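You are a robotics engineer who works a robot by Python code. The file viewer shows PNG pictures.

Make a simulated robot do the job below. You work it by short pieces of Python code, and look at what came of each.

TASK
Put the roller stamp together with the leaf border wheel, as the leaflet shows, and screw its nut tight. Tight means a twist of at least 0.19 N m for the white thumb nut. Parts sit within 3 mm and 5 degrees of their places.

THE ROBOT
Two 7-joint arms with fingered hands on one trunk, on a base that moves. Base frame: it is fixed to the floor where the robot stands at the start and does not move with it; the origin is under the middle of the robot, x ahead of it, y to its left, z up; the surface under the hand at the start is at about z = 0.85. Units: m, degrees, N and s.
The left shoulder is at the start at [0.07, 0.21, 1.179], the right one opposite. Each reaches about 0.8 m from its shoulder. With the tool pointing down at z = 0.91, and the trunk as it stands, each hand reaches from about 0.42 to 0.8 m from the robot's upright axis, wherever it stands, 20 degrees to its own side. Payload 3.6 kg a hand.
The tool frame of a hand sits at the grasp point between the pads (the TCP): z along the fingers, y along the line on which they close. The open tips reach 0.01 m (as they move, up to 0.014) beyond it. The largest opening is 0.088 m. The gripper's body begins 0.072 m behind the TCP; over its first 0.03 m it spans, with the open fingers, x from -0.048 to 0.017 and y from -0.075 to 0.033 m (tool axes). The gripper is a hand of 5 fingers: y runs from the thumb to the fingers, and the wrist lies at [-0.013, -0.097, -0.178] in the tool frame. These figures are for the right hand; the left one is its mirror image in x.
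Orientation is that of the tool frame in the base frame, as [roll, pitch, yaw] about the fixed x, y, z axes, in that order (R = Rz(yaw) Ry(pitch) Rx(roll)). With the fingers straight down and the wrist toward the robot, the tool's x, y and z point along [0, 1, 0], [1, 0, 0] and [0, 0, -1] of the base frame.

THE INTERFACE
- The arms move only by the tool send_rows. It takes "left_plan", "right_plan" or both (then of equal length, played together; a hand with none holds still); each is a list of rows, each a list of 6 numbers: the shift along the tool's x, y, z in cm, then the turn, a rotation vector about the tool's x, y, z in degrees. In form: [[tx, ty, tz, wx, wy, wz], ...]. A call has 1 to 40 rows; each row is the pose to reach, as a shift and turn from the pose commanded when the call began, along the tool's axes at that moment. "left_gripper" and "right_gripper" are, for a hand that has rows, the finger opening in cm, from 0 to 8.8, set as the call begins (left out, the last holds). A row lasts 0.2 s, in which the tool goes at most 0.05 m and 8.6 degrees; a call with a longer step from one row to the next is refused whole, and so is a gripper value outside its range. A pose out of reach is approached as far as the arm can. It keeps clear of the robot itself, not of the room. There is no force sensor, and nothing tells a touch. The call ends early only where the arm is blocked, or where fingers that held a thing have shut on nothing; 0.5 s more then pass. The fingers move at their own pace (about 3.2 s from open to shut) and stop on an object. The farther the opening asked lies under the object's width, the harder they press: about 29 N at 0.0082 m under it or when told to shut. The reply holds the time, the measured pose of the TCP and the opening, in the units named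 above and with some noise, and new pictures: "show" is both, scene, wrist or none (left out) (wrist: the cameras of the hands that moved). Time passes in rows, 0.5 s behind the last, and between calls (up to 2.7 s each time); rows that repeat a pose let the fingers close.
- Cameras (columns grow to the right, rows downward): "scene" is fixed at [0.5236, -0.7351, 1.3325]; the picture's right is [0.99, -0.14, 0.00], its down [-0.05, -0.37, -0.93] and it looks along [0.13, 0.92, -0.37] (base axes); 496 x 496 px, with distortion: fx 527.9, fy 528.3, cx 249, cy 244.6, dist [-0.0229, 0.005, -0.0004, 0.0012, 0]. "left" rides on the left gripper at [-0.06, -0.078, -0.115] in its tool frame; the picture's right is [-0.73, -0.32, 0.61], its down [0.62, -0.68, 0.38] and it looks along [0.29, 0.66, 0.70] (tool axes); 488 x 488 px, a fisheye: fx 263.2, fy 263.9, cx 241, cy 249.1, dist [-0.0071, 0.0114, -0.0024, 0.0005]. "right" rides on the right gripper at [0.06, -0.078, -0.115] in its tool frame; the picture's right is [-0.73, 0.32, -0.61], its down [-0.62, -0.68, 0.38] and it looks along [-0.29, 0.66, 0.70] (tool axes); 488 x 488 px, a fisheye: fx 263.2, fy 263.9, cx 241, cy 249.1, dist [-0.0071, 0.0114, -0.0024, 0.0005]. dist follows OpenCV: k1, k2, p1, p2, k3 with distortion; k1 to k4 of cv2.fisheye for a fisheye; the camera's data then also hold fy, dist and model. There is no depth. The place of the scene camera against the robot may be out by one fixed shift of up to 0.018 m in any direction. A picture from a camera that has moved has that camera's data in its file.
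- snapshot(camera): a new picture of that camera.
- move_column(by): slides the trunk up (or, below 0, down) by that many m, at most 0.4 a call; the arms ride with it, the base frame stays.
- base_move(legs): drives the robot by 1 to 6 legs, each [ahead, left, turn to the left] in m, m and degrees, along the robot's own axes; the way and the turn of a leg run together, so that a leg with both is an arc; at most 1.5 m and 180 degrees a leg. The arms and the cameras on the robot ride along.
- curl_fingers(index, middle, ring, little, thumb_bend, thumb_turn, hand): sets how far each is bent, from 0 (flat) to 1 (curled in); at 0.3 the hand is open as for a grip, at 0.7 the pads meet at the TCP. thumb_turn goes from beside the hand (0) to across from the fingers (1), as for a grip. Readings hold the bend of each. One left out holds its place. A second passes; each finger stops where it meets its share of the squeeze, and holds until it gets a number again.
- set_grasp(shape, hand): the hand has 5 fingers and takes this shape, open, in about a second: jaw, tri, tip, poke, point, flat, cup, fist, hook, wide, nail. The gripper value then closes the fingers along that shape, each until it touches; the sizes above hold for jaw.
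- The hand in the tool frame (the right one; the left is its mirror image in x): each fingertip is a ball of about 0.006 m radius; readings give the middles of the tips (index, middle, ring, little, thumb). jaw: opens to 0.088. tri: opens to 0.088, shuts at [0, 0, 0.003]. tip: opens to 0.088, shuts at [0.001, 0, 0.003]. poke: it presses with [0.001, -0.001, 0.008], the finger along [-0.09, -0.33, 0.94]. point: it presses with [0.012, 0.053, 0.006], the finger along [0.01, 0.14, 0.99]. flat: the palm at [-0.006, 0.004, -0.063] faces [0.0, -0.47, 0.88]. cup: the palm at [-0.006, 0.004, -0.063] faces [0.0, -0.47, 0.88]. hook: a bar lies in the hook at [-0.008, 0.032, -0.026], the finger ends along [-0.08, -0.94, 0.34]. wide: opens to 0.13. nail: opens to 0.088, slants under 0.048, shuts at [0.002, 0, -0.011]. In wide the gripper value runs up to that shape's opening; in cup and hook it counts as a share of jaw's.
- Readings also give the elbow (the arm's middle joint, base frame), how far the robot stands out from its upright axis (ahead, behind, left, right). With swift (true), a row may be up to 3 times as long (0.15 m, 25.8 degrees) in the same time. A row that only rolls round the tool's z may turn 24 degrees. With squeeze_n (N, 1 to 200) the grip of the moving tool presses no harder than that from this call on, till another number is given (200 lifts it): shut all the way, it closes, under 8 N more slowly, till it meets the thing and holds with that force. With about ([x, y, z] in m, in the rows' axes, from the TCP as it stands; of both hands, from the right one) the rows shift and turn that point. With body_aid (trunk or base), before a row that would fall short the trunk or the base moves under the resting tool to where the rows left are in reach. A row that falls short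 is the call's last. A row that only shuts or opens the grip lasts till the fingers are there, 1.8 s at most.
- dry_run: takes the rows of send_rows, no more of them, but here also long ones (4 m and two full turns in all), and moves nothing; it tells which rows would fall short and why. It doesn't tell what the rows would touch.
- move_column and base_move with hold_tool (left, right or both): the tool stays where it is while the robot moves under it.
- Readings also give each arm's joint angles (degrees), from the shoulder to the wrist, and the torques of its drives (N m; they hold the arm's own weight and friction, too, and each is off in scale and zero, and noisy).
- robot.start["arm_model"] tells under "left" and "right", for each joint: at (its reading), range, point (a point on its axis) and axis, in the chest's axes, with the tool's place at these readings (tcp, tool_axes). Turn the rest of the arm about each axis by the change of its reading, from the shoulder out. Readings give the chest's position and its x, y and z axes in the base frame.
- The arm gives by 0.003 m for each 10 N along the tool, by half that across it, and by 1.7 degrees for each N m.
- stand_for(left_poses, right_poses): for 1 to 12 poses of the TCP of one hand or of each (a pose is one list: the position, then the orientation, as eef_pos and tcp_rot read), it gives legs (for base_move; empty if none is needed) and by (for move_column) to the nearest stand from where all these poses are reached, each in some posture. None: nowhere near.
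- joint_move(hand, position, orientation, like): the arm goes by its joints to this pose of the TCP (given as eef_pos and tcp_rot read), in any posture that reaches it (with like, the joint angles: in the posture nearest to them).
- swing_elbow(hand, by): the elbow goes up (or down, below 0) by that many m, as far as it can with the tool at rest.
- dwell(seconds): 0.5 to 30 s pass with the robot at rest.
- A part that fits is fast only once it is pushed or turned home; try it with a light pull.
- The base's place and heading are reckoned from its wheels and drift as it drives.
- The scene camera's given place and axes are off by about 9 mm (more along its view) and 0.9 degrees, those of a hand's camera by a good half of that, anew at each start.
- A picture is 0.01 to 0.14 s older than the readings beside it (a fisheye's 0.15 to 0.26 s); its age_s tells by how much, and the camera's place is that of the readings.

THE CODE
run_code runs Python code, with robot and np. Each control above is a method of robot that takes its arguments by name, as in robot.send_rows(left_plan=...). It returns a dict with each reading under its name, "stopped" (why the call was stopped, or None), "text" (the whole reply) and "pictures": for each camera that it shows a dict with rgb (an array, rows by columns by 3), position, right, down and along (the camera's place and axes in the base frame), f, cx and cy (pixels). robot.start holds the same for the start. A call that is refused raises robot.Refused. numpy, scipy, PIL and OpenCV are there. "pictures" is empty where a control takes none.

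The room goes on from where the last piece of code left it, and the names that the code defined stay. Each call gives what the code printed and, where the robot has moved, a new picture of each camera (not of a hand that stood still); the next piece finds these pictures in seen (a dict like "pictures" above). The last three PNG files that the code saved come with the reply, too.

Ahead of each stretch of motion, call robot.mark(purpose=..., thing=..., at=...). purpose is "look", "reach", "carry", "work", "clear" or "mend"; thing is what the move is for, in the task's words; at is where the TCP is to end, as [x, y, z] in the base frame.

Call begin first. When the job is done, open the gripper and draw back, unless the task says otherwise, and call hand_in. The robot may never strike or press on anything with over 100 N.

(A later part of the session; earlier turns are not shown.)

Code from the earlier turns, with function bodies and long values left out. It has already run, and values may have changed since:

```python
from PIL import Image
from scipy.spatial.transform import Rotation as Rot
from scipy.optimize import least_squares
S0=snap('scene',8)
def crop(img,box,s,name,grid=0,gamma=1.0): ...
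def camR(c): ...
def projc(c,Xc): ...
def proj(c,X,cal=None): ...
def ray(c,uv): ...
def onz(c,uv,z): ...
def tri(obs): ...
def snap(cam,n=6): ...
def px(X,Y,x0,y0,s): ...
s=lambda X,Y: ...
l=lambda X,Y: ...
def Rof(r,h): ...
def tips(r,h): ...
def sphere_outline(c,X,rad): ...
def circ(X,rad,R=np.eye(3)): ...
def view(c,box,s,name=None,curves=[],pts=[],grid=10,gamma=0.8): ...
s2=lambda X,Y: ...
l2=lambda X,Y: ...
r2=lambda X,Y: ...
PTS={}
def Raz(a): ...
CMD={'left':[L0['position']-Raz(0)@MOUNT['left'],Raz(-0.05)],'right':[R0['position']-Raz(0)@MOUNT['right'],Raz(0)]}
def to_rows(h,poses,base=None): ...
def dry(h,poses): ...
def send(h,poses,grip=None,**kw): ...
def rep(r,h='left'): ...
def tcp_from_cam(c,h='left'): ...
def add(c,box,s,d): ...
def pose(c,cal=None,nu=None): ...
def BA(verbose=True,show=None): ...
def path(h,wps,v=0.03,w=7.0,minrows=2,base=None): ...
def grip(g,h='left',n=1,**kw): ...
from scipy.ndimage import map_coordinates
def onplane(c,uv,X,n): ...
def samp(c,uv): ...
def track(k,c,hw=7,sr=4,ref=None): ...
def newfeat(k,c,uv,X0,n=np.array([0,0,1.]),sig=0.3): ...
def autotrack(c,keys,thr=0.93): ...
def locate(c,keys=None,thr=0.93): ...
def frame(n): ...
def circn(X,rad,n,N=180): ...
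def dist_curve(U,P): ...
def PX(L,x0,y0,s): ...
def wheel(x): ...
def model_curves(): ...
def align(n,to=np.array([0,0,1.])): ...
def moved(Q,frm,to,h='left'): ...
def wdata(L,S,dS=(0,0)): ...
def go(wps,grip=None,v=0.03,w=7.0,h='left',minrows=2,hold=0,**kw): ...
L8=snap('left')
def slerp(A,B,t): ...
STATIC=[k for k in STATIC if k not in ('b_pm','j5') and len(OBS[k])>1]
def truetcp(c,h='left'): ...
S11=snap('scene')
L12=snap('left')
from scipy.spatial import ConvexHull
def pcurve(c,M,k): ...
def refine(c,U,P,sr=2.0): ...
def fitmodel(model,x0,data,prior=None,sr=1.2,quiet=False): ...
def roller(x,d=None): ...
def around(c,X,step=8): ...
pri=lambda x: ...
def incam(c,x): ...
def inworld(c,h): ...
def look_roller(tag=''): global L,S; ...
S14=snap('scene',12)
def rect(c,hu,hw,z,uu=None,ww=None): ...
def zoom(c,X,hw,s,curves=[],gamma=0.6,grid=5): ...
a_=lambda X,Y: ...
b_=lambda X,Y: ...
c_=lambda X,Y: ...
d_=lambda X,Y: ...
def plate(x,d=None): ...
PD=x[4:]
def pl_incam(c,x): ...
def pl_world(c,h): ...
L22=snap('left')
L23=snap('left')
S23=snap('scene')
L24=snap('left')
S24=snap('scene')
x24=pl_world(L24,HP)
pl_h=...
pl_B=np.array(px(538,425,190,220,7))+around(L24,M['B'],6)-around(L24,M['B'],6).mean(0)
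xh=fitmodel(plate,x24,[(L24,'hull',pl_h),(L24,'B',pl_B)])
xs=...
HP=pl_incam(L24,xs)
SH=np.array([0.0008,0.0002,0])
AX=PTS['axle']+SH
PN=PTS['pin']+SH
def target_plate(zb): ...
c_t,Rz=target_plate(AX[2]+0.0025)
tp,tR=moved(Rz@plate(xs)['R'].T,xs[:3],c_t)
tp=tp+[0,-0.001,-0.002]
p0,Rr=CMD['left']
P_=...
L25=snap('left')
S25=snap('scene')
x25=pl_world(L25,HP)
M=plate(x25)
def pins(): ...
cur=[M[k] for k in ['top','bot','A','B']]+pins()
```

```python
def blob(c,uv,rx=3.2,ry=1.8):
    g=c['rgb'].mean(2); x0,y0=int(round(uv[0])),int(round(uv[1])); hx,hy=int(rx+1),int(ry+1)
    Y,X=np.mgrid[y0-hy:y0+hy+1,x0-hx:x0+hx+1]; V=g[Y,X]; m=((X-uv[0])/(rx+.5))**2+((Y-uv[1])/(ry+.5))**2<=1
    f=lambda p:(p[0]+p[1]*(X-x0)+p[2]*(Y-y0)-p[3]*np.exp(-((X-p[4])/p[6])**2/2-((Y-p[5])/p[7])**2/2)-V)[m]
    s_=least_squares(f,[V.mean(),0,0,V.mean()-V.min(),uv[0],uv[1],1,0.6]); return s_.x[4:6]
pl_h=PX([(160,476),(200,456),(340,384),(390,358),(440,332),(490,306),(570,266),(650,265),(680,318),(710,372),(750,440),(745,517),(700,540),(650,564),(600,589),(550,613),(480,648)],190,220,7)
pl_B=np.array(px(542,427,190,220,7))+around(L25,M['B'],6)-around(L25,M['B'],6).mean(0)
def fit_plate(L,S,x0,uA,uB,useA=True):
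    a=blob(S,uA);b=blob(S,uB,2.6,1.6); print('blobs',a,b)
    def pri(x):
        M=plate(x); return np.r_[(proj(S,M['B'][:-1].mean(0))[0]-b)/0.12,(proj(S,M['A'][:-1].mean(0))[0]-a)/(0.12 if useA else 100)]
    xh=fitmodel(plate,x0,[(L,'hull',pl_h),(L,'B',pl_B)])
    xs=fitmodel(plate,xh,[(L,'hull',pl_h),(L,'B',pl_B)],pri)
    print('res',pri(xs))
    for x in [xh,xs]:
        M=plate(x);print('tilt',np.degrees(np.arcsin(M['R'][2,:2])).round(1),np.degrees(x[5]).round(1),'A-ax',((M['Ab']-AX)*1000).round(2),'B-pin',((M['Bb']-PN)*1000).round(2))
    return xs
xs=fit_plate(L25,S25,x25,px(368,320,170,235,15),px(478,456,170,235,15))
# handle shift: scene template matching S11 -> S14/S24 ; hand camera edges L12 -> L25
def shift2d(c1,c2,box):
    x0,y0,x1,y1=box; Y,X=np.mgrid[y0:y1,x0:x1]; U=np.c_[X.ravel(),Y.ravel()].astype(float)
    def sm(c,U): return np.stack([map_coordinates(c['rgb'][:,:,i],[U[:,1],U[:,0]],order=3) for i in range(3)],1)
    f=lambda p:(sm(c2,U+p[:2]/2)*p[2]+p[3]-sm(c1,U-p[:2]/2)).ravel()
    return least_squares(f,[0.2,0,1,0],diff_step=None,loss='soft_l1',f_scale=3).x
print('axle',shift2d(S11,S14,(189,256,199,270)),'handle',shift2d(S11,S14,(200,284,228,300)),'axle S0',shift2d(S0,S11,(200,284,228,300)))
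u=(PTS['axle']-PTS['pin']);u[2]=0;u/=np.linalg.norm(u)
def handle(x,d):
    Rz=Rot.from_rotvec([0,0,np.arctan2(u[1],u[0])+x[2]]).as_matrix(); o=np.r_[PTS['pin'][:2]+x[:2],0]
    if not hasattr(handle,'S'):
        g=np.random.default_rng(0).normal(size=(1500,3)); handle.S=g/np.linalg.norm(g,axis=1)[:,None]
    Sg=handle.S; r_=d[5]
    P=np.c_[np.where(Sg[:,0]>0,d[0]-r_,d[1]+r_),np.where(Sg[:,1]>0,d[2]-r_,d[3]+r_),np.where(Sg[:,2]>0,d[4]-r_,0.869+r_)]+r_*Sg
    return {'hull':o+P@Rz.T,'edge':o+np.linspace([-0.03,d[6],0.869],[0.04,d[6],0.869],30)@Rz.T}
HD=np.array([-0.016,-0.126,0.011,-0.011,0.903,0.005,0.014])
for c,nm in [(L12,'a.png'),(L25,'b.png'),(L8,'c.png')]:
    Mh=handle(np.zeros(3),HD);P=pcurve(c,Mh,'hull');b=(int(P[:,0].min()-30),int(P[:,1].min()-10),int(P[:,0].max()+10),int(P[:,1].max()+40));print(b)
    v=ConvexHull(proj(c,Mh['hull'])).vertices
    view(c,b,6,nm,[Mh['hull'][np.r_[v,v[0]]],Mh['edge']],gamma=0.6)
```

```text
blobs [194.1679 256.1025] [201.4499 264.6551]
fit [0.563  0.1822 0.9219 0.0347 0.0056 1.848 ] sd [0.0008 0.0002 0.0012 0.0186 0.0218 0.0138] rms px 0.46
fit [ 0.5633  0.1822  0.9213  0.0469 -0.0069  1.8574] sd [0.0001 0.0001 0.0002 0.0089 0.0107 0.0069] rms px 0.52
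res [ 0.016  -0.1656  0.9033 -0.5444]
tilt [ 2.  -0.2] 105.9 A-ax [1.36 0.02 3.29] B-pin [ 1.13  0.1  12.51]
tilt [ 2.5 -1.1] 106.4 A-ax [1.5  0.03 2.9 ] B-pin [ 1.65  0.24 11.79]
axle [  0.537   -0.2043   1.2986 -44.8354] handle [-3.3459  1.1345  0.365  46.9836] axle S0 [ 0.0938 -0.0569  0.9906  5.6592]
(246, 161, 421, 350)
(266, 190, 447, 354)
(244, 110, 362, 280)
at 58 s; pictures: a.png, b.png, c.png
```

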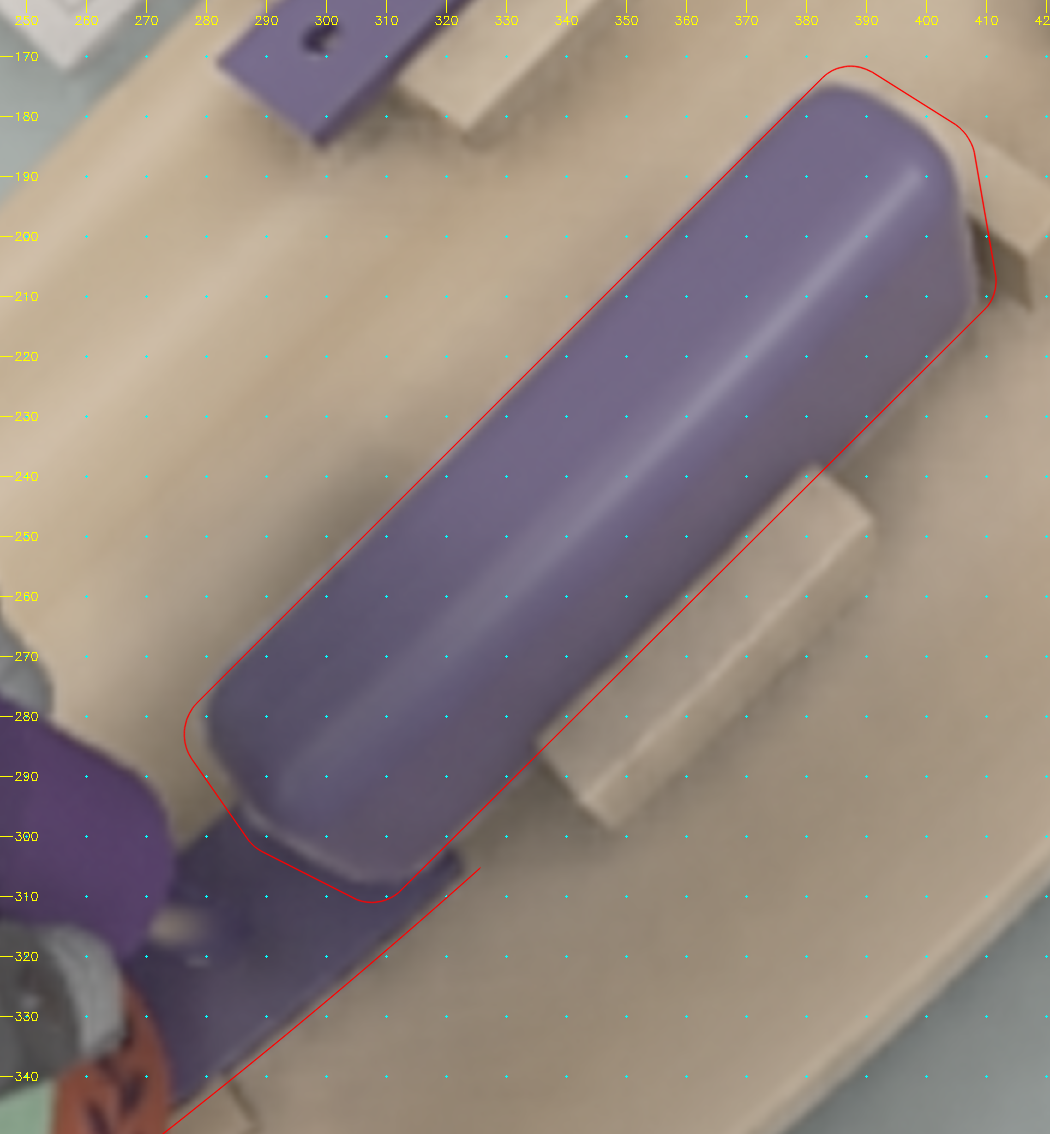

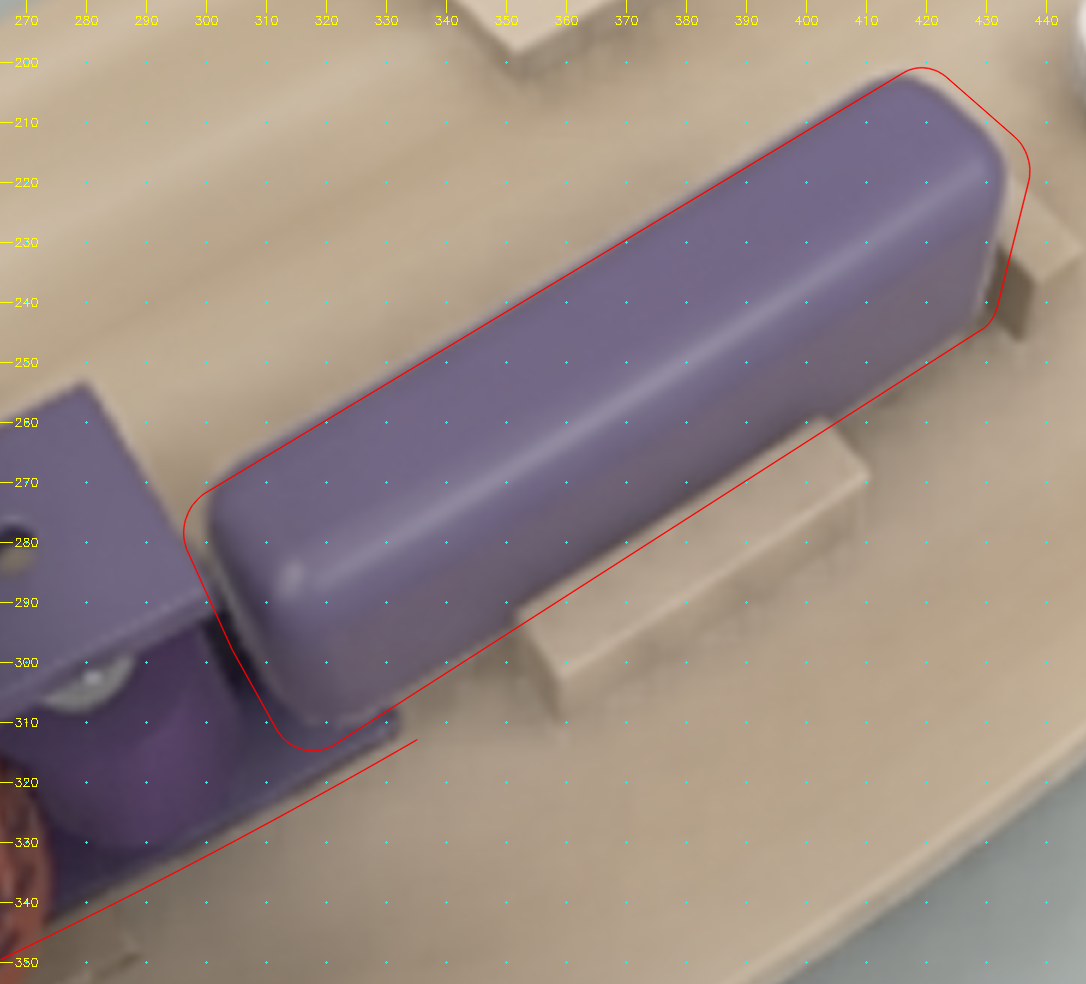

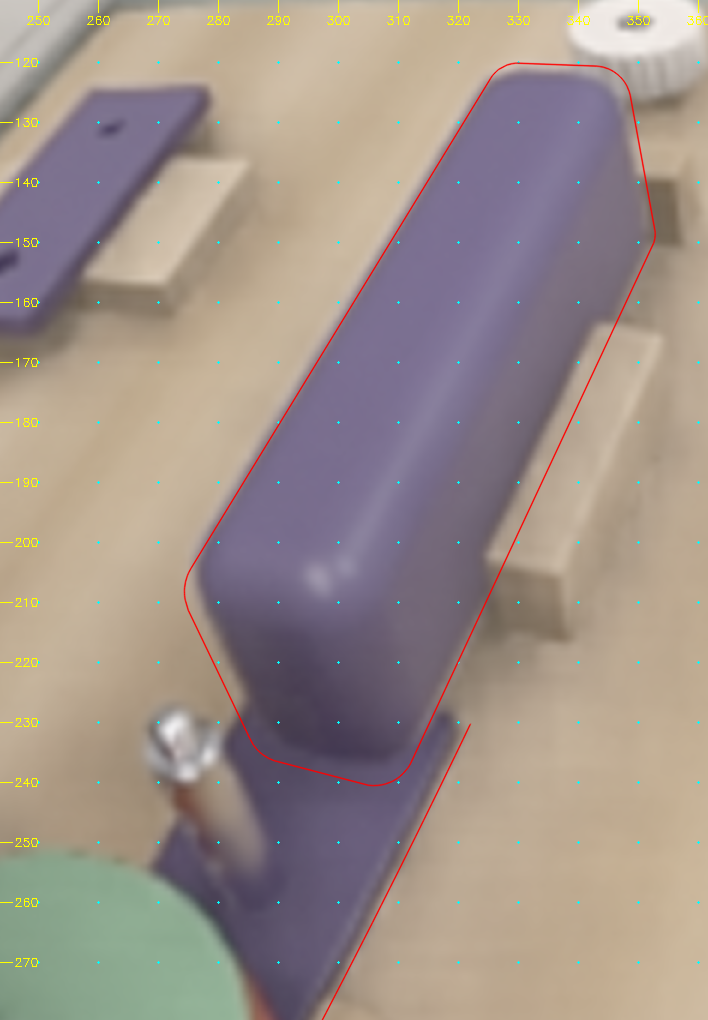

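```python
h12=PX([(240,810),(222,775),(210,740),(215,695),(260,645),(350,552),(450,452),(550,352),(650,252),(750,152),(800,102),(835,86),(880,98),(925,132),(955,180),(965,215),(850,450),(900,398),(950,345),(500,790),(460,832)],246,161,6)
h8=PX([(240,665),(220,625),(198,570),(220,520),(280,420),(350,310),(420,195),(480,100),(520,71),(570,72),(615,105),(628,170),(630,262),(615,300),(470,615),(440,680)],244,110,6)
h25=PX([(216,565),(210,520),(232,474),(300,430),(400,370),(500,310),(600,250),(700,190),(800,130),(860,92),(900,74),(950,98),(995,145),(1004,200),(960,340),(900,380),(850,412),(480,640),(430,670)],266,190,6)
e12=PX([(200,1087),(260,1040),(330,986),(400,928),(440,893)],246,161,6)
e25=PX([(70,908),(140,872),(220,832),(300,790),(370,752)],266,190,6)
HD=fitmodel(lambda d:handle(np.zeros(3),d),HD,[(L12,'hull',h12),(L8,'hull',h8),(L12,'edge',e12)],lambda d:np.array([(d[4]-0.903)/0.001]))
xh_=fitmodel(lambda x:handle(x,HD),np.array([0.0008,0,0]),[(L25,'hull',h25),(L25,'edge',e25)])
print('axle shift',xh_[:2]+0.0405*xh_[2]*np.array([-u[1],u[0]]))
ring=PX([(578,603),(600,614),(630,615),(660,600),(680,578)],190,220,7)
x_=fitmodel(lambda x:{'r':circ([x[0],x[1],0.8985],0.0063)},PN[:2],[(L25,'r',ring)]);print(x_-PTS['pin'][:2])
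print(shift2d(S11,S24,(189,256,199,270)),shift2d(S11,S24,(178,262,188,280)),shift2d(S11,S24,(212,280,232,304)))
for z in [0.8985]:
    print('ring in scene',proj(S24,[*PN[:2],z]), 'axle top', proj(S24,AX),proj(S24,[*AX[:2],0.899]))
a=view(S24,(186,255,214,290),20,None,pins(),grid=2,gamma=0.8);b=view(L24,(120,448,176,488),14,None,pins(),grid=5,gamma=0.6)
Image.fromarray(a).save('a.png');Image.fromarray(b).save('b.png')
```

```text
fit [-0.0179 -0.124   0.0112 -0.0118  0.9041  0.0074  0.0134] sd [0.0003 0.0003 0.0002 0.0003 0.0003 0.0007 0.0001] rms px 0.44
fit [ 0.0008 -0.0001 -0.0006] sd [0.0001 0.0002 0.0017] rms px 0.33
axle shift [ 0.0008 -0.0001]
fit [0.5679 0.1631] sd [0.0002 0.0002] rms px 0.28
[0.0014 0.0001]
[  0.5131  -0.2396   1.299  -45.1266] [ 0.2255 -0.2689  0.6404 10.3567] [-0.594  -0.2419  0.3194 46.8597]
ring in scene [[201.1657 275.1984]] axle top [[193.7237 259.5559]] [[194.1581 266.8537]]
at 58 s; pictures: a.png, b.png
```

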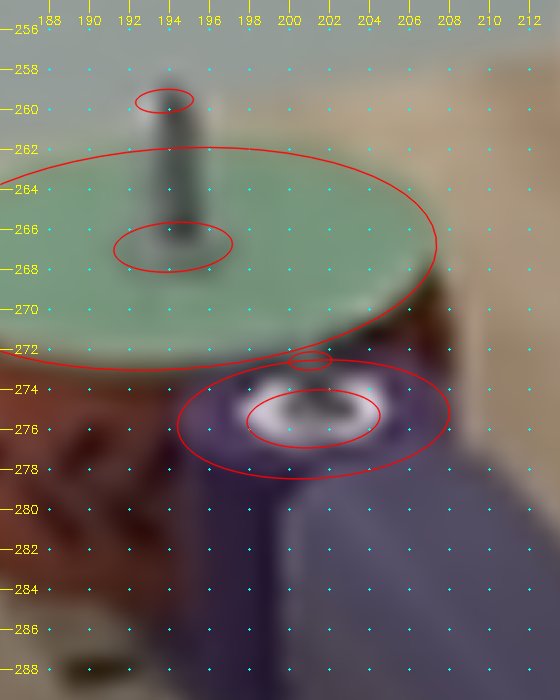

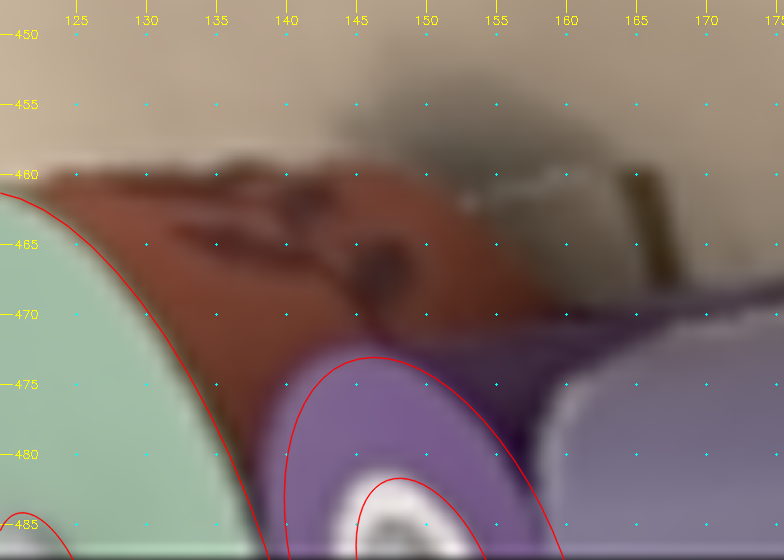

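```python
SH=np.array([0.001,0.0,0]); AX=PTS['axle']+SH; PN=PTS['pin']+SH
def look_plate(useA=True):
    global L,S,HP
    L=snap('left');S=snap('scene',12);locate(L,STATIC+['nut'])
    x0=pl_world(L,HP);M=plate(x0)
    p,R=truetcp(L); print('err',((p-CMD['left'][0])*1000).round(2),'rigid A-ax',((M['Ab']-AX)*1000).round(2),'B-pin',((M['Bb']-PN)*1000).round(2))
    x=fit_plate(L,S,x0,proj(S,M['A'][:-1].mean(0))[0],proj(S,M['B'][:-1].mean(0))[0],useA)
    cur=[M[k] for k in ['top','bot','A','B']]+pins()[:4]
    view(L,(190,220,330,370),7,'a.png',cur,gamma=0.6)
    view(S,(170,235,235,295),15,'c.png',cur,gamma=0.6);return x
HP=pl_incam(L25,xs);M=plate(xs)
_,Rz=target_plate(0)
tp,tR=moved(Rz@M['R'].T,M['Ab'],AX+[0.0002,0,0.0007])
r=go([(tp,tR)],v=0.003,w=3,hold=1)
xs=look_plate()
```

```text
t 59.3 stopped None cmd [0.5629 0.1836 0.911 ] pos [0.5624, 0.182, 0.9141] [178.6, 18.7, 106.2] w 0.0226
   cam-derived tcp [0.5615 0.1834 0.9126]
   tips [[-0.0023, 0.0165, -0.0102], [0.0068, -0.0021, -0.0478], [0.0207, -0.0041, -0.0542], [0.0306, -0.0055, -0.0579], [-0.0007, -0.0186, -0.011]] bend [0.71, 1.0, 1.0, 1.0, 0.5, 1.0]
   tq [12.37, 0.15, 6.03, 0.46, -0.52, 0.25, -0.07] q [79.8, 55.0, -95.5, 111.4, 40.4, -57.0, 95.8]
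located 15 ['junc', 'k1', 'k3', 'lnut', 'cross', 'nut'] [ 0.4 -1.2 -0.4] [ 0.05 -0.08 -0.03] rms 0.12
err [-0.65 -1.38  1.42] rigid A-ax [-0.7   0.53  0.39] B-pin [-0.79  0.63 11.22]
blobs [193.5544 257.474 ] [200.5198 266.0031]
fit [ 0.5648  0.1831  0.9152 -0.0097  0.055   1.8313] sd [0.0007 0.0002 0.0012 0.0155 0.0238 0.0113] rms px 0.63
fit [0.5623 0.1825 0.9185 0.0097 0.0684 1.8574] sd [0.0003 0.0001 0.0003 0.0155 0.0189 0.0137] rms px 0.68
res [ 3.5337 -1.6856  2.3027 -0.2924]
tilt [0.3 3.2] 104.9 A-ax [ 3.03  1.04 -4.  ] B-pin [2.15 0.92 6.44]
tilt [1.6 3.6] 106.4 A-ax [-0.06  0.39 -0.15] B-pin [0.04 0.56 9.33]
at 59 s; pictures: scene, a.png, c.png
```

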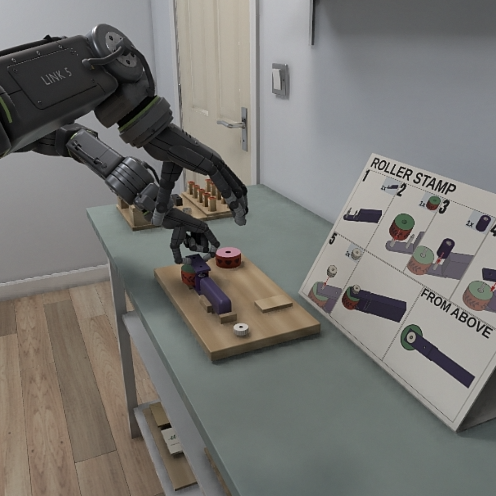

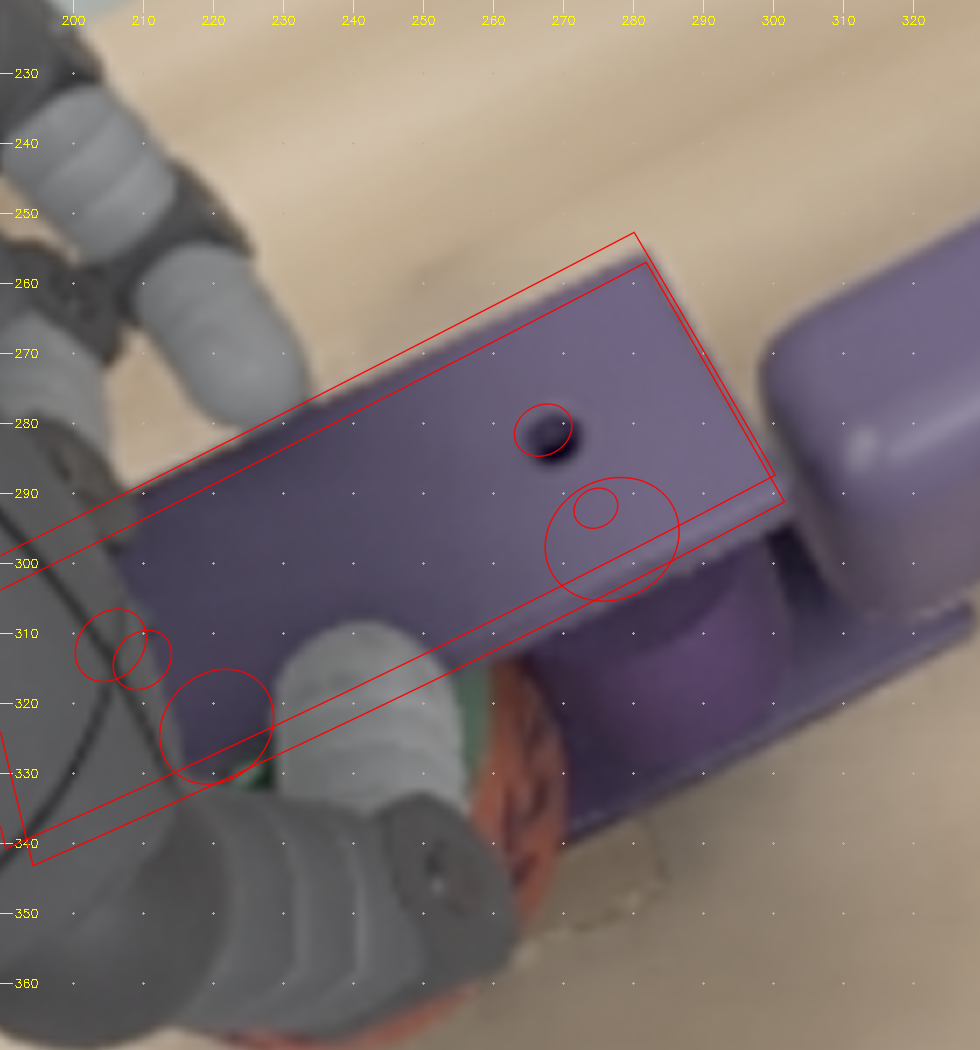

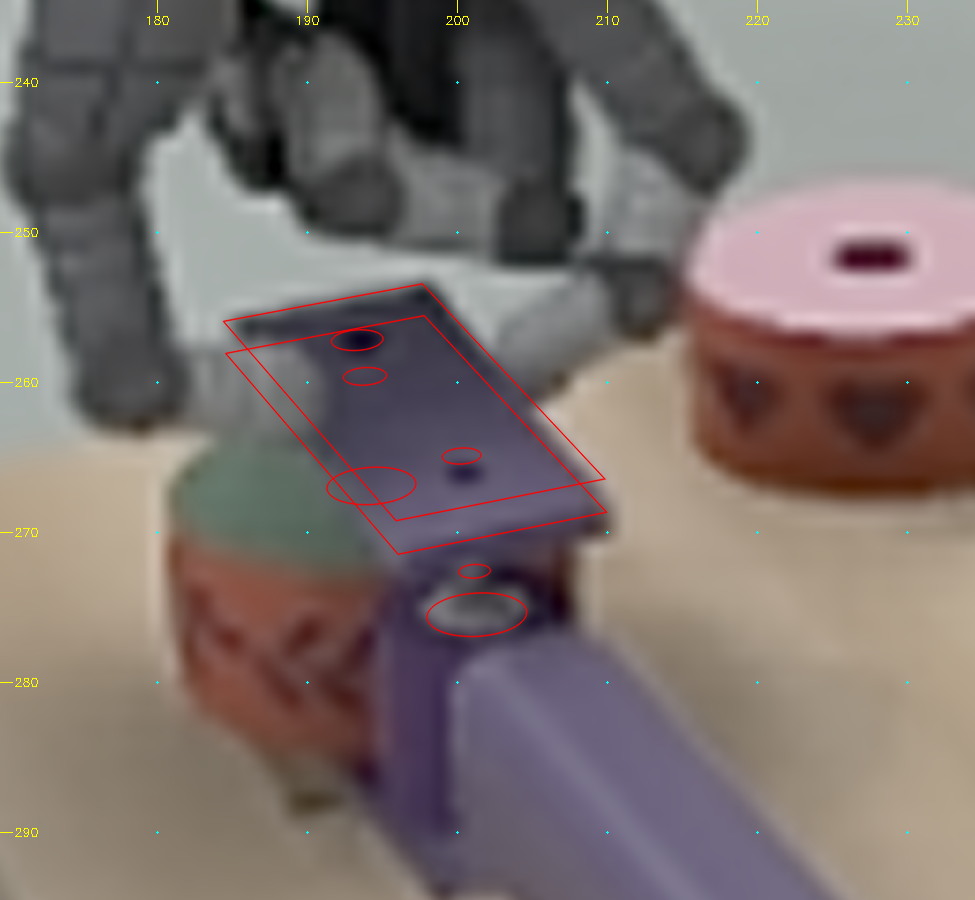

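```python
def nearest_on(U,P):
    A=P[:-1];D=P[1:]-A;LL=(D**2).sum(1)+1e-12;out=[]
    for u_ in U:
        W=u_-A;t=np.clip((W*D).sum(1)/LL,0,1);Q=A+t[:,None]*D;out.append(Q[np.linalg.norm(Q-u_,axis=1).argmin()])
    return np.array(out)
pl_h=PX([(160,478),(200,461),(340,398),(390,374),(440,350),(490,326),(570,288),(615,265),(665,277),(690,320),(715,362),(740,408),(745,532),(700,553),(650,577),(600,600),(550,625),(480,661),(250,763)],190,220,7)
pl_B=np.array(px(554,436,190,220,7))+around(L,M['B'],6)-around(L,M['B'],6).mean(0)
def fit_plate(L,S,x0,uA,uB,useA=True):
    global pl_h,pl_B
    a=blob(S,uA);b=blob(S,uB,2.6,1.6);b=blob(S,b,2.6,1.6); print('blobs',a,b)
    def pri(x):
        M=plate(x); return np.r_[(proj(S,M['B'][:-1].mean(0))[0]-b)/0.15,(proj(S,M['A'][:-1].mean(0))[0]-a)/(0.15 if useA else 100)]
    x=x0
    for it in range(3):
        x=fitmodel(plate,x,[(L,'hull',pl_h),(L,'B',pl_B)],sr=1.5,quiet=True);M=plate(x)
        pl_h=nearest_on(pl_h,pcurve(L,M,'hull'));pl_B=around(L,M['B'],6)
    xh=fitmodel(plate,x,[(L,'hull',pl_h),(L,'B',pl_B)])
    xs=fitmodel(plate,xh,[(L,'hull',pl_h),(L,'B',pl_B)],pri)
    print('res',pri(xs))
    for x in [xh,xs]:
        M=plate(x);print('tilt',np.degrees(np.arcsin(M['R'][2,:2])).round(1),np.degrees(x[5]).round(1),'A-ax',((M['Ab']-AX)*1000).round(2),'B-pin',((M['Bb']-PN)*1000).round(2))
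    p,R=truetcp(L);T=p+np.array(r['left_fingertips'])@R.T;print('tips in plate',((T[[0,4]]-xs[:3])@M['R']*1000).round(1))
    return xs
xs=fit_plate(L,S,xs,(193.5,257.3),(200.5,266))
M=plate(xs);cur=[M[k] for k in ['top','bot','A','B']]+pins()[:4]
view(L,(190,220,330,370),7,'a.png',cur,gamma=0.6)
view(S,(180,245,220,285),24,'c.png',cur,gamma=0.6,grid=2);
```

```text
blobs [193.5493 257.4516] [200.5216 266.2205]
fit [0.5599 0.1818 0.9211 0.0553 0.0423 1.8637] sd [0.0007 0.0002 0.0011 0.0179 0.0186 0.0145] rms px 0.23
fit [0.5616 0.1822 0.9184 0.0464 0.002  1.8488] sd [0.0001 0.0001 0.0002 0.0097 0.0105 0.0066] rms px 0.28
res [-0.027  -0.5262 -0.0081 -0.1525]
tilt [3.7 1.4] 106.8 A-ax [-2.38 -0.2   3.13] B-pin [-2.05  0.11 11.13]
tilt [ 2.6 -0.6] 105.9 A-ax [-0.31  0.3   0.03] B-pin [-0.5   0.4   8.83]
tips in plate [[  1.3 -17.    4.5]
 [  2.7  18.1   4.3]]
at 59 s; pictures: a.png, c.png
```

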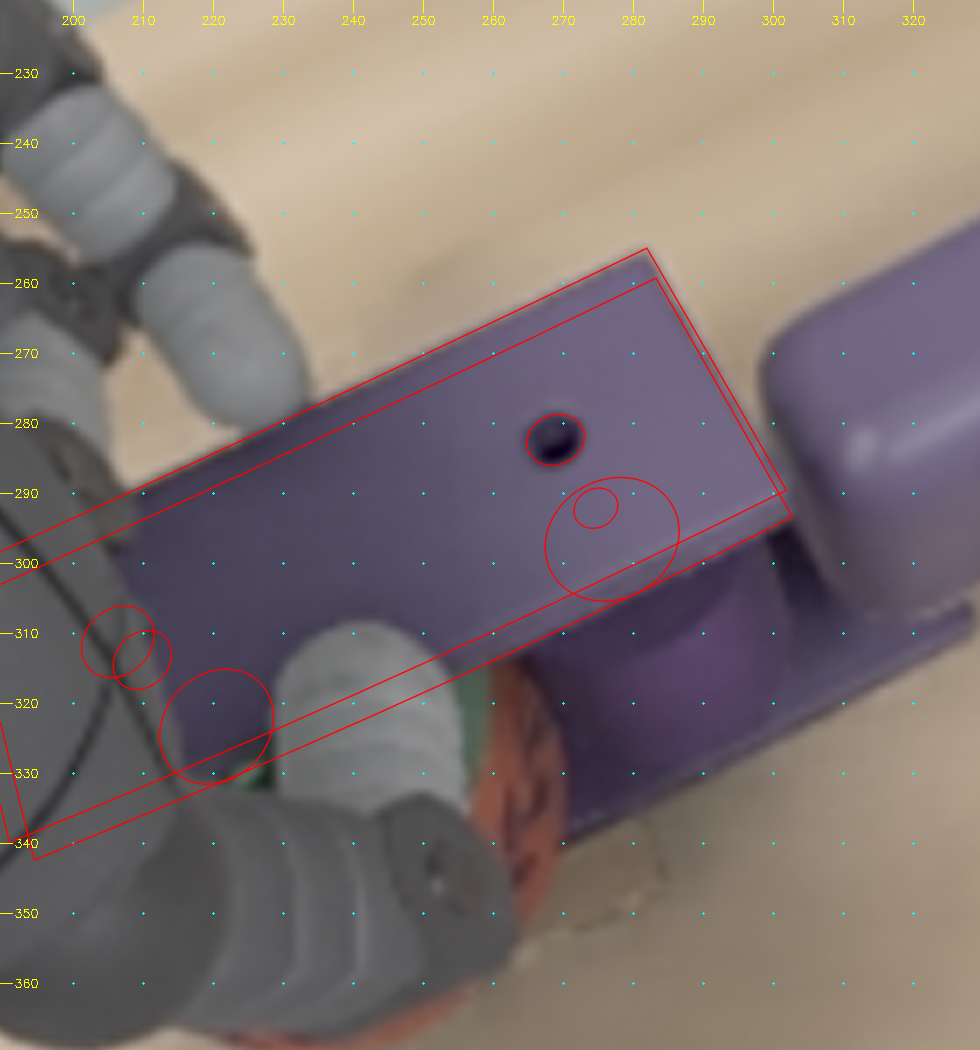

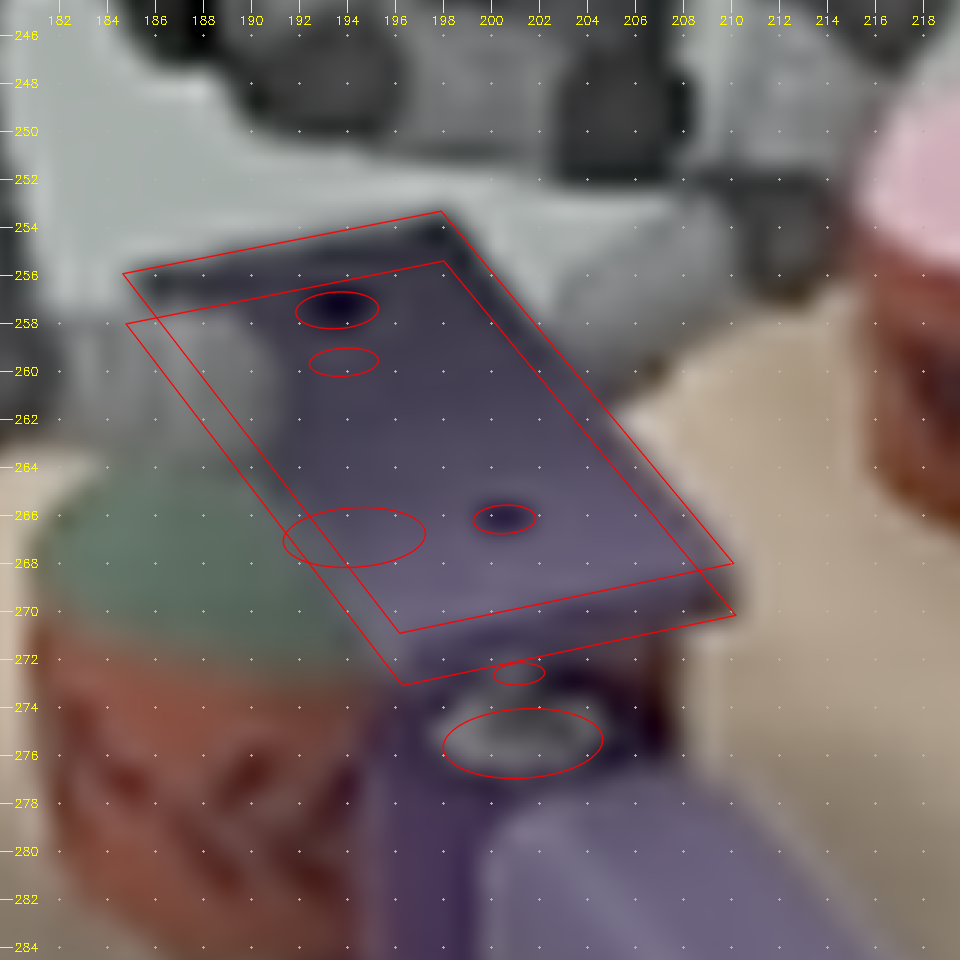

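```python
HP=pl_incam(L,xs)
p0,Rr=CMD['left']
r=send('left',[(p0+np.array(d)/1000,Rr) for d in [(0.4,-0.4,-0.3),(0.4,-0.4,-2.0),(0.4,-0.4,-2.0)]])
xs=look_plate()
```

```text
t 59.9 stopped None cmd [0.5633 0.1832 0.909 ] pos [0.5615, 0.1826, 0.9107] [178.8, 18.7, 106.3] w 0.0226
   cam-derived tcp [0.5614 0.1838 0.9118]
   tips [[-0.0023, 0.0165, -0.0102], [0.0068, -0.0021, -0.0478], [0.0207, -0.0041, -0.0542], [0.0306, -0.0055, -0.0579], [-0.0007, -0.0186, -0.011]] bend [0.71, 1.0, 1.0, 1.0, 0.5, 1.0]
   tq [11.46, 0.13, 5.84, 0.27, -0.64, 0.31, 0.0] q [79.7, 55.0, -95.5, 111.3, 40.3, -56.9, 95.8]
located 13 ['junc', 'k3', 'lnut', 'cross', 'nut'] [ 0.8 -1.8 -0.1] [-0.01 -0.08 -0.06] rms 0.09
err [-0.99 -1.06  2.89] rigid A-ax [-0.24  0.22 -0.49] B-pin [-0.44  0.33  8.28]
blobs [194.0046 257.5497] [200.6217 267.2223]
fit [0.5605 0.1819 0.9197 0.0577 0.0345 1.8522] sd [0.0007 0.0002 0.0012 0.0185 0.0205 0.0149] rms px 0.28
fit [0.5619 0.1822 0.9175 0.0582 0.0006 1.8424] sd [0.0002 0.0001 0.0004 0.0137 0.0121 0.0094] rms px 0.39
res [ 0.2215 -3.6218 -1.3707  1.1669]
tilt [3.7 1. ] 106.1 A-ax [-1.59  0.01  1.82] B-pin [-1.69  0.18  9.82]
tilt [ 3.2 -0.9] 105.6 A-ax [ 0.15  0.42 -0.67] B-pin [-0.29  0.48  7.69]
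tips in plate [[  1.4 -16.7   4.8]
 [  2.6  18.4   4.8]]
at 60 s; pictures: scene, a.png, c.png
```

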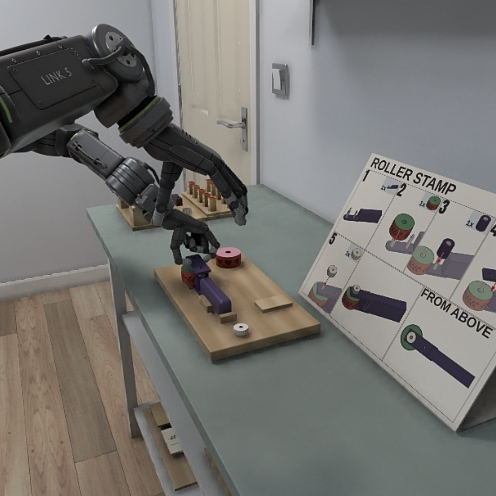

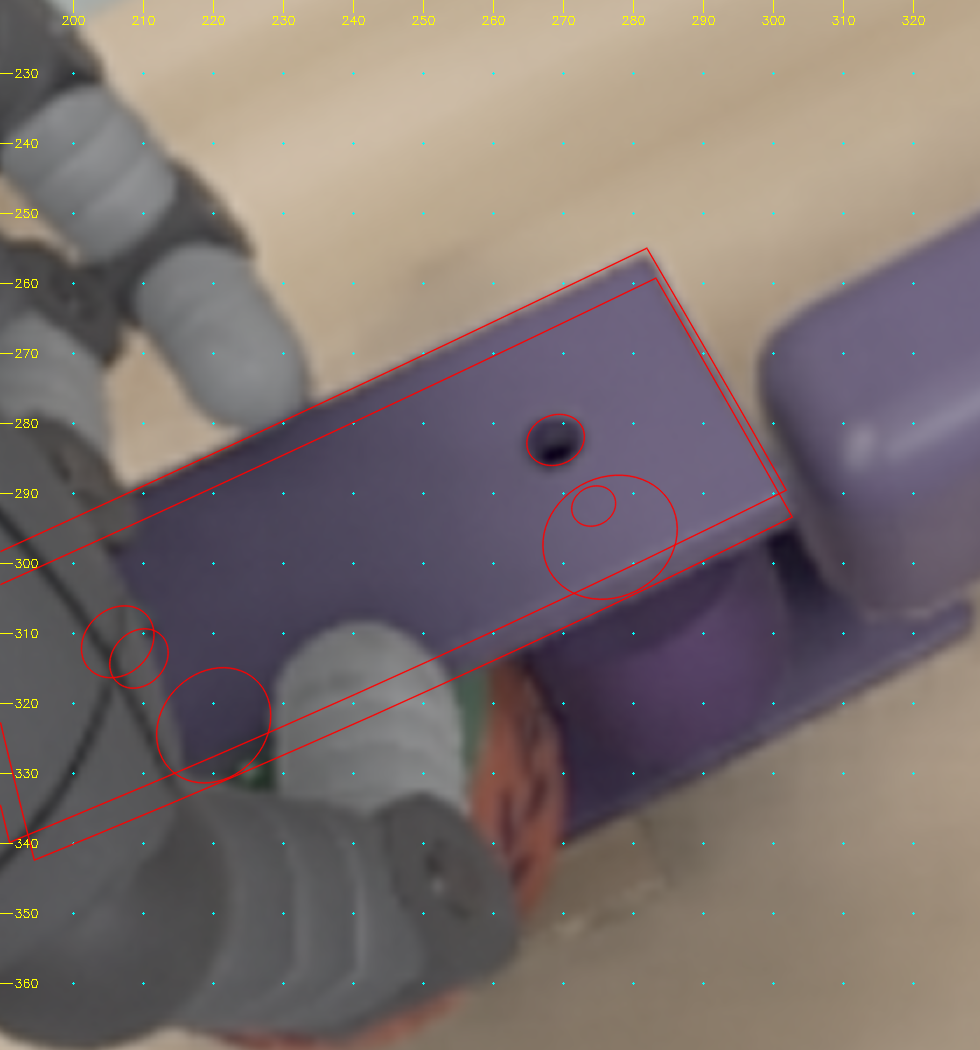

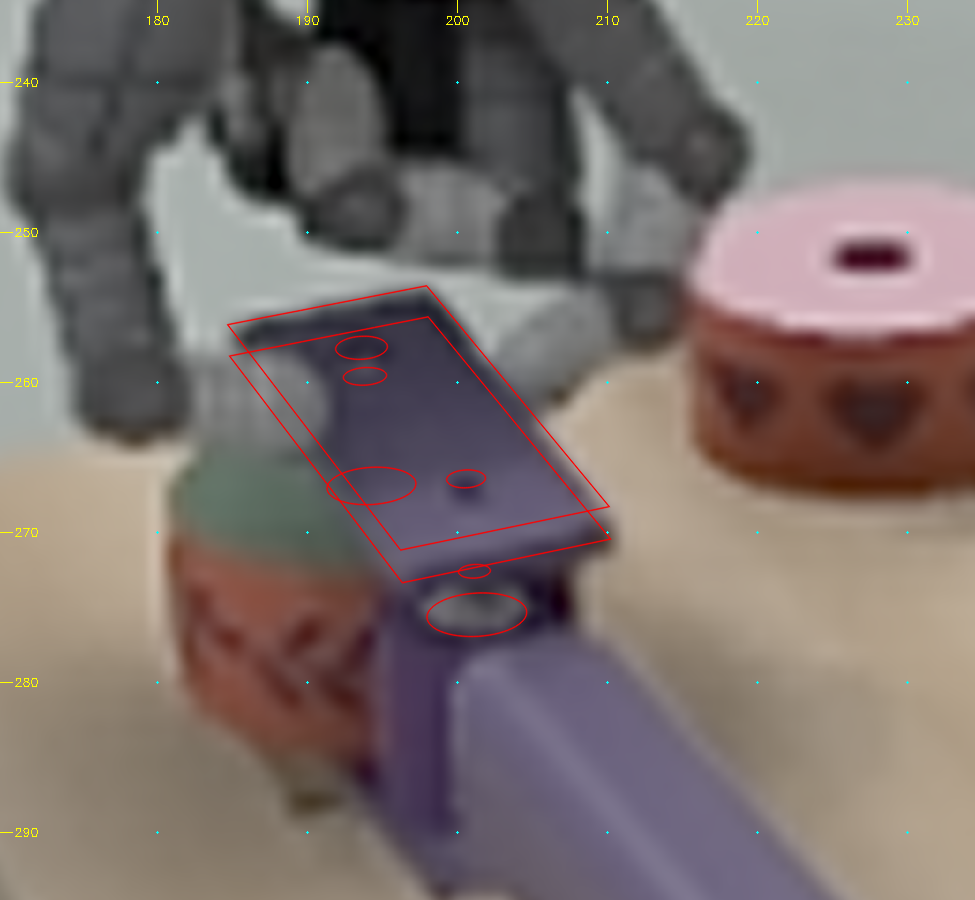

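```python
Sprev=S
HP=pl_incam(L,xs);M=plate(xs)
Q=Rot.from_rotvec(Rot.from_matrix(Rz@M['R'].T).as_rotvec()).as_matrix()
tp,tR=moved(Q,M['Ab'],M['Ab']+[0.0001,-0.0002,-0.0035])
r=go([(tp,tR)],v=0.002,w=2,minrows=3)
xs=look_plate(useA=False)
```

```text
t 60.8 stopped None cmd [0.5636 0.1828 0.9066] pos [0.5624, 0.1818, 0.9075] [179.7, 21.5, 107.1] w 0.0226
   cam-derived tcp [0.5617 0.1827 0.907 ]
   tips [[-0.0023, 0.0165, -0.0102], [0.0068, -0.0021, -0.0478], [0.0207, -0.0041, -0.0542], [0.0306, -0.0055, -0.0579], [-0.0007, -0.0186, -0.011]] bend [0.71, 1.0, 1.0, 1.0, 0.5, 1.0]
   tq [11.3, 0.79, 6.16, 0.48, -0.47, 0.37, 0.01] q [78.3, 55.9, -94.9, 110.9, 40.4, -54.1, 97.0]
located 13 ['junc', 'k3', 'lnut', 'cross', 'nut'] [ 0.5 -3.5 -0.2] [ 1.   -0.05 -0.33] rms 0.11
err [-1.19 -0.71  1.19] rigid A-ax [ 0.19  0.42 -5.42] B-pin [-0.11  0.46  4.24]
blobs [198.1197 495.6609] [200.8512 268.193 ]
fit [0.5589 0.1816 0.9186 0.0485 0.0771 1.8787] sd [0.0011 0.0003 0.0018 0.0202 0.0277 0.0189] rms px 0.32
fit [0.5617 0.1823 0.9139 0.0339 0.0056 1.8528] sd [0.0004 0.0002 0.0006 0.0209 0.0141 0.0154] rms px 0.46
res [-0.8533 -0.3073 -0.0443 -2.3606]
tilt [4.  3.4] 107.6 A-ax [-3.81 -0.46  0.73] B-pin [-2.95  0.02  8.55]
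tilt [ 2.  -0.2] 106.2 A-ax [-0.29  0.35 -4.67] B-pin [-0.33  0.48  4.58]
tips in plate [[  1.3 -17.1   4.3]
 [  2.7  18.1   4.2]]
at 61 s; pictures: scene, left, a.png, c.png
```

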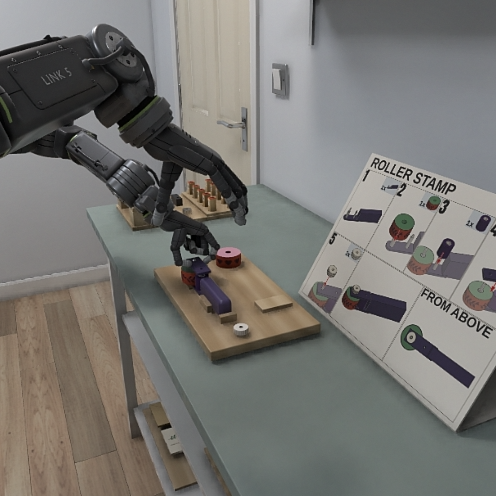

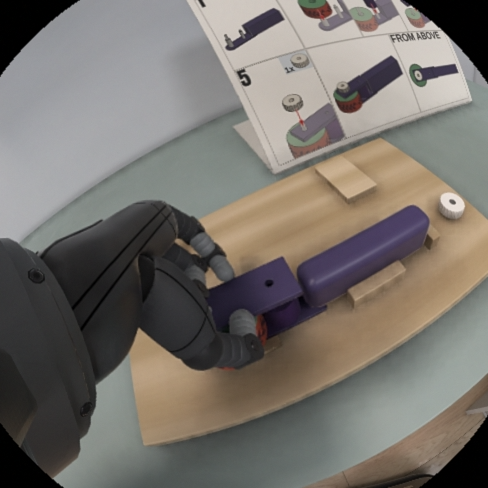

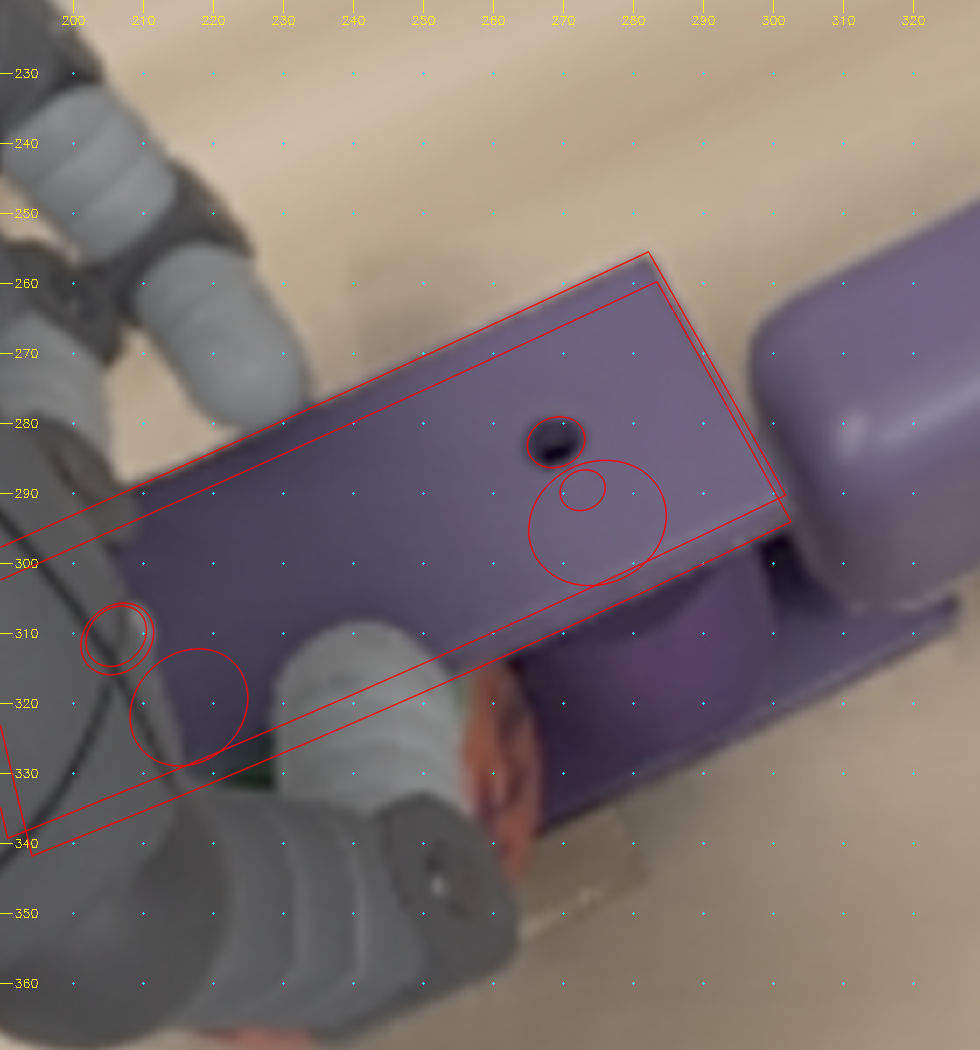

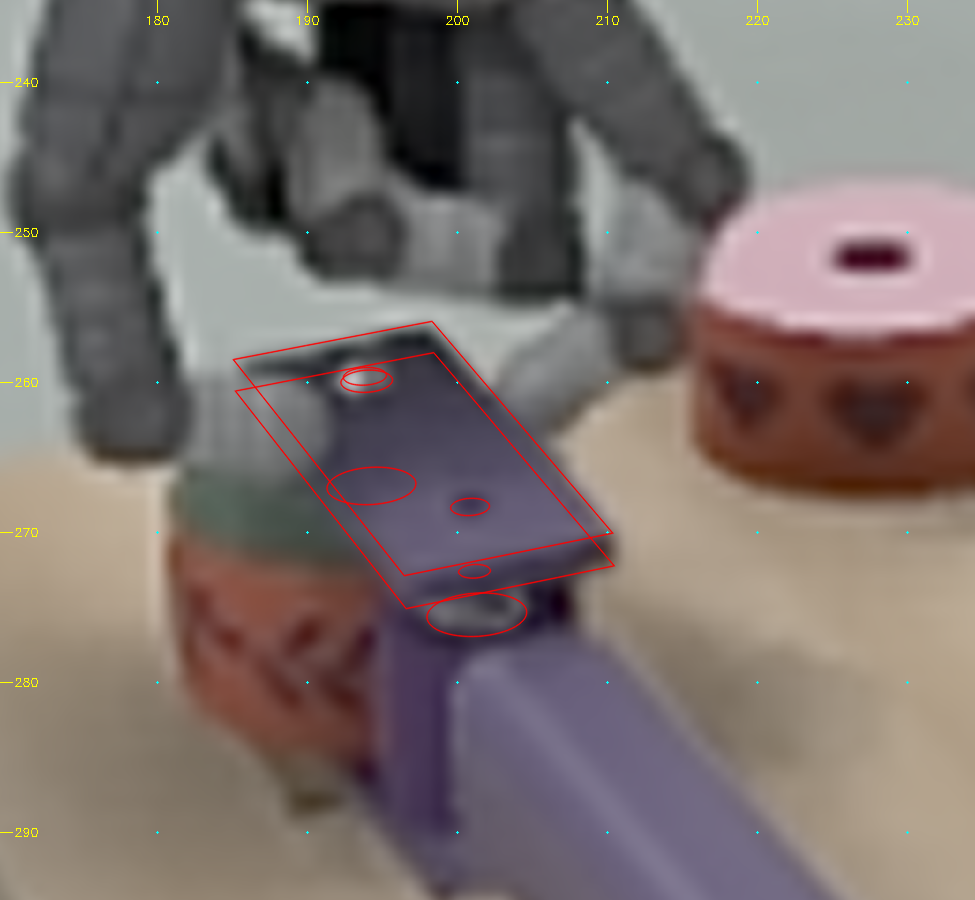

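```python
HP=pl_incam(L,pl_world(L,HP))
p0,Rr=CMD['left']
r=send('left',[(p0+np.array(d)/1000,Rr) for d in [(0.2,-0.3,-1.5),(0.25,-0.35,-3.5),(0.25,-0.35,-5.2),(0.25,-0.35,-6.3),(0.25,-0.35,-6.6)]])
xs=look_plate(useA=False)
```

```text
t 62.7 stopped None cmd [0.5639 0.1825 0.9   ] pos [0.5615, 0.1804, 0.902] [179.7, 21.7, 107.1] w 0.0225
   cam-derived tcp [0.5621 0.183  0.9022]
   tips [[-0.0023, 0.0165, -0.0102], [0.0068, -0.0021, -0.0478], [0.0207, -0.0041, -0.0542], [0.0306, -0.0055, -0.0579], [-0.0007, -0.0186, -0.011]] bend [0.71, 1.0, 1.0, 1.0, 0.5, 1.0]
   tq [10.74, -0.07, 5.53, 0.39, -0.42, 0.41, -0.05] q [77.5, 55.5, -94.9, 110.3, 39.5, -53.5, 97.4]
located 14 ['junc', 'k1', 'k3', 'lnut', 'cross', 'nut'] [ 0.4 -2.  -0.7] [ 0.01 -0.02 -0.01] rms 0.16
err [-1.28 -0.88  1.79] rigid A-ax [  0.25  -0.1  -11.83] B-pin [ 0.13 -0.02 -1.38]
blobs [194.8528 262.2671] [188.1449 280.1723]
fit [ 0.5583  0.1813  0.9136 -0.0593  0.0615  1.8972] sd [0.0007 0.0002 0.0012 0.0252 0.0194 0.0204] rms px 0.4
fit [ 0.5587  0.1813  0.913  -0.0557  0.0533  1.8982] sd [0.0006 0.0002 0.0011 0.0254 0.0177 0.02  ] rms px 5.79
res [ 76.3779 -80.1507  -0.0308  -0.0117]
tilt [-2.1  4.4] 108.7 A-ax [-4.78 -1.4  -6.42] B-pin [-3.07 -0.71  5.67]
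tilt [-2.   3.9] 108.8 A-ax [-4.44 -1.33 -6.99] B-pin [-2.69 -0.63  5.08]
tips in plate [[  0.1 -20.3   0.6]
 [  3.   14.7  -1.7]]
at 63 s; pictures: scene, left, a.png, c.png
```

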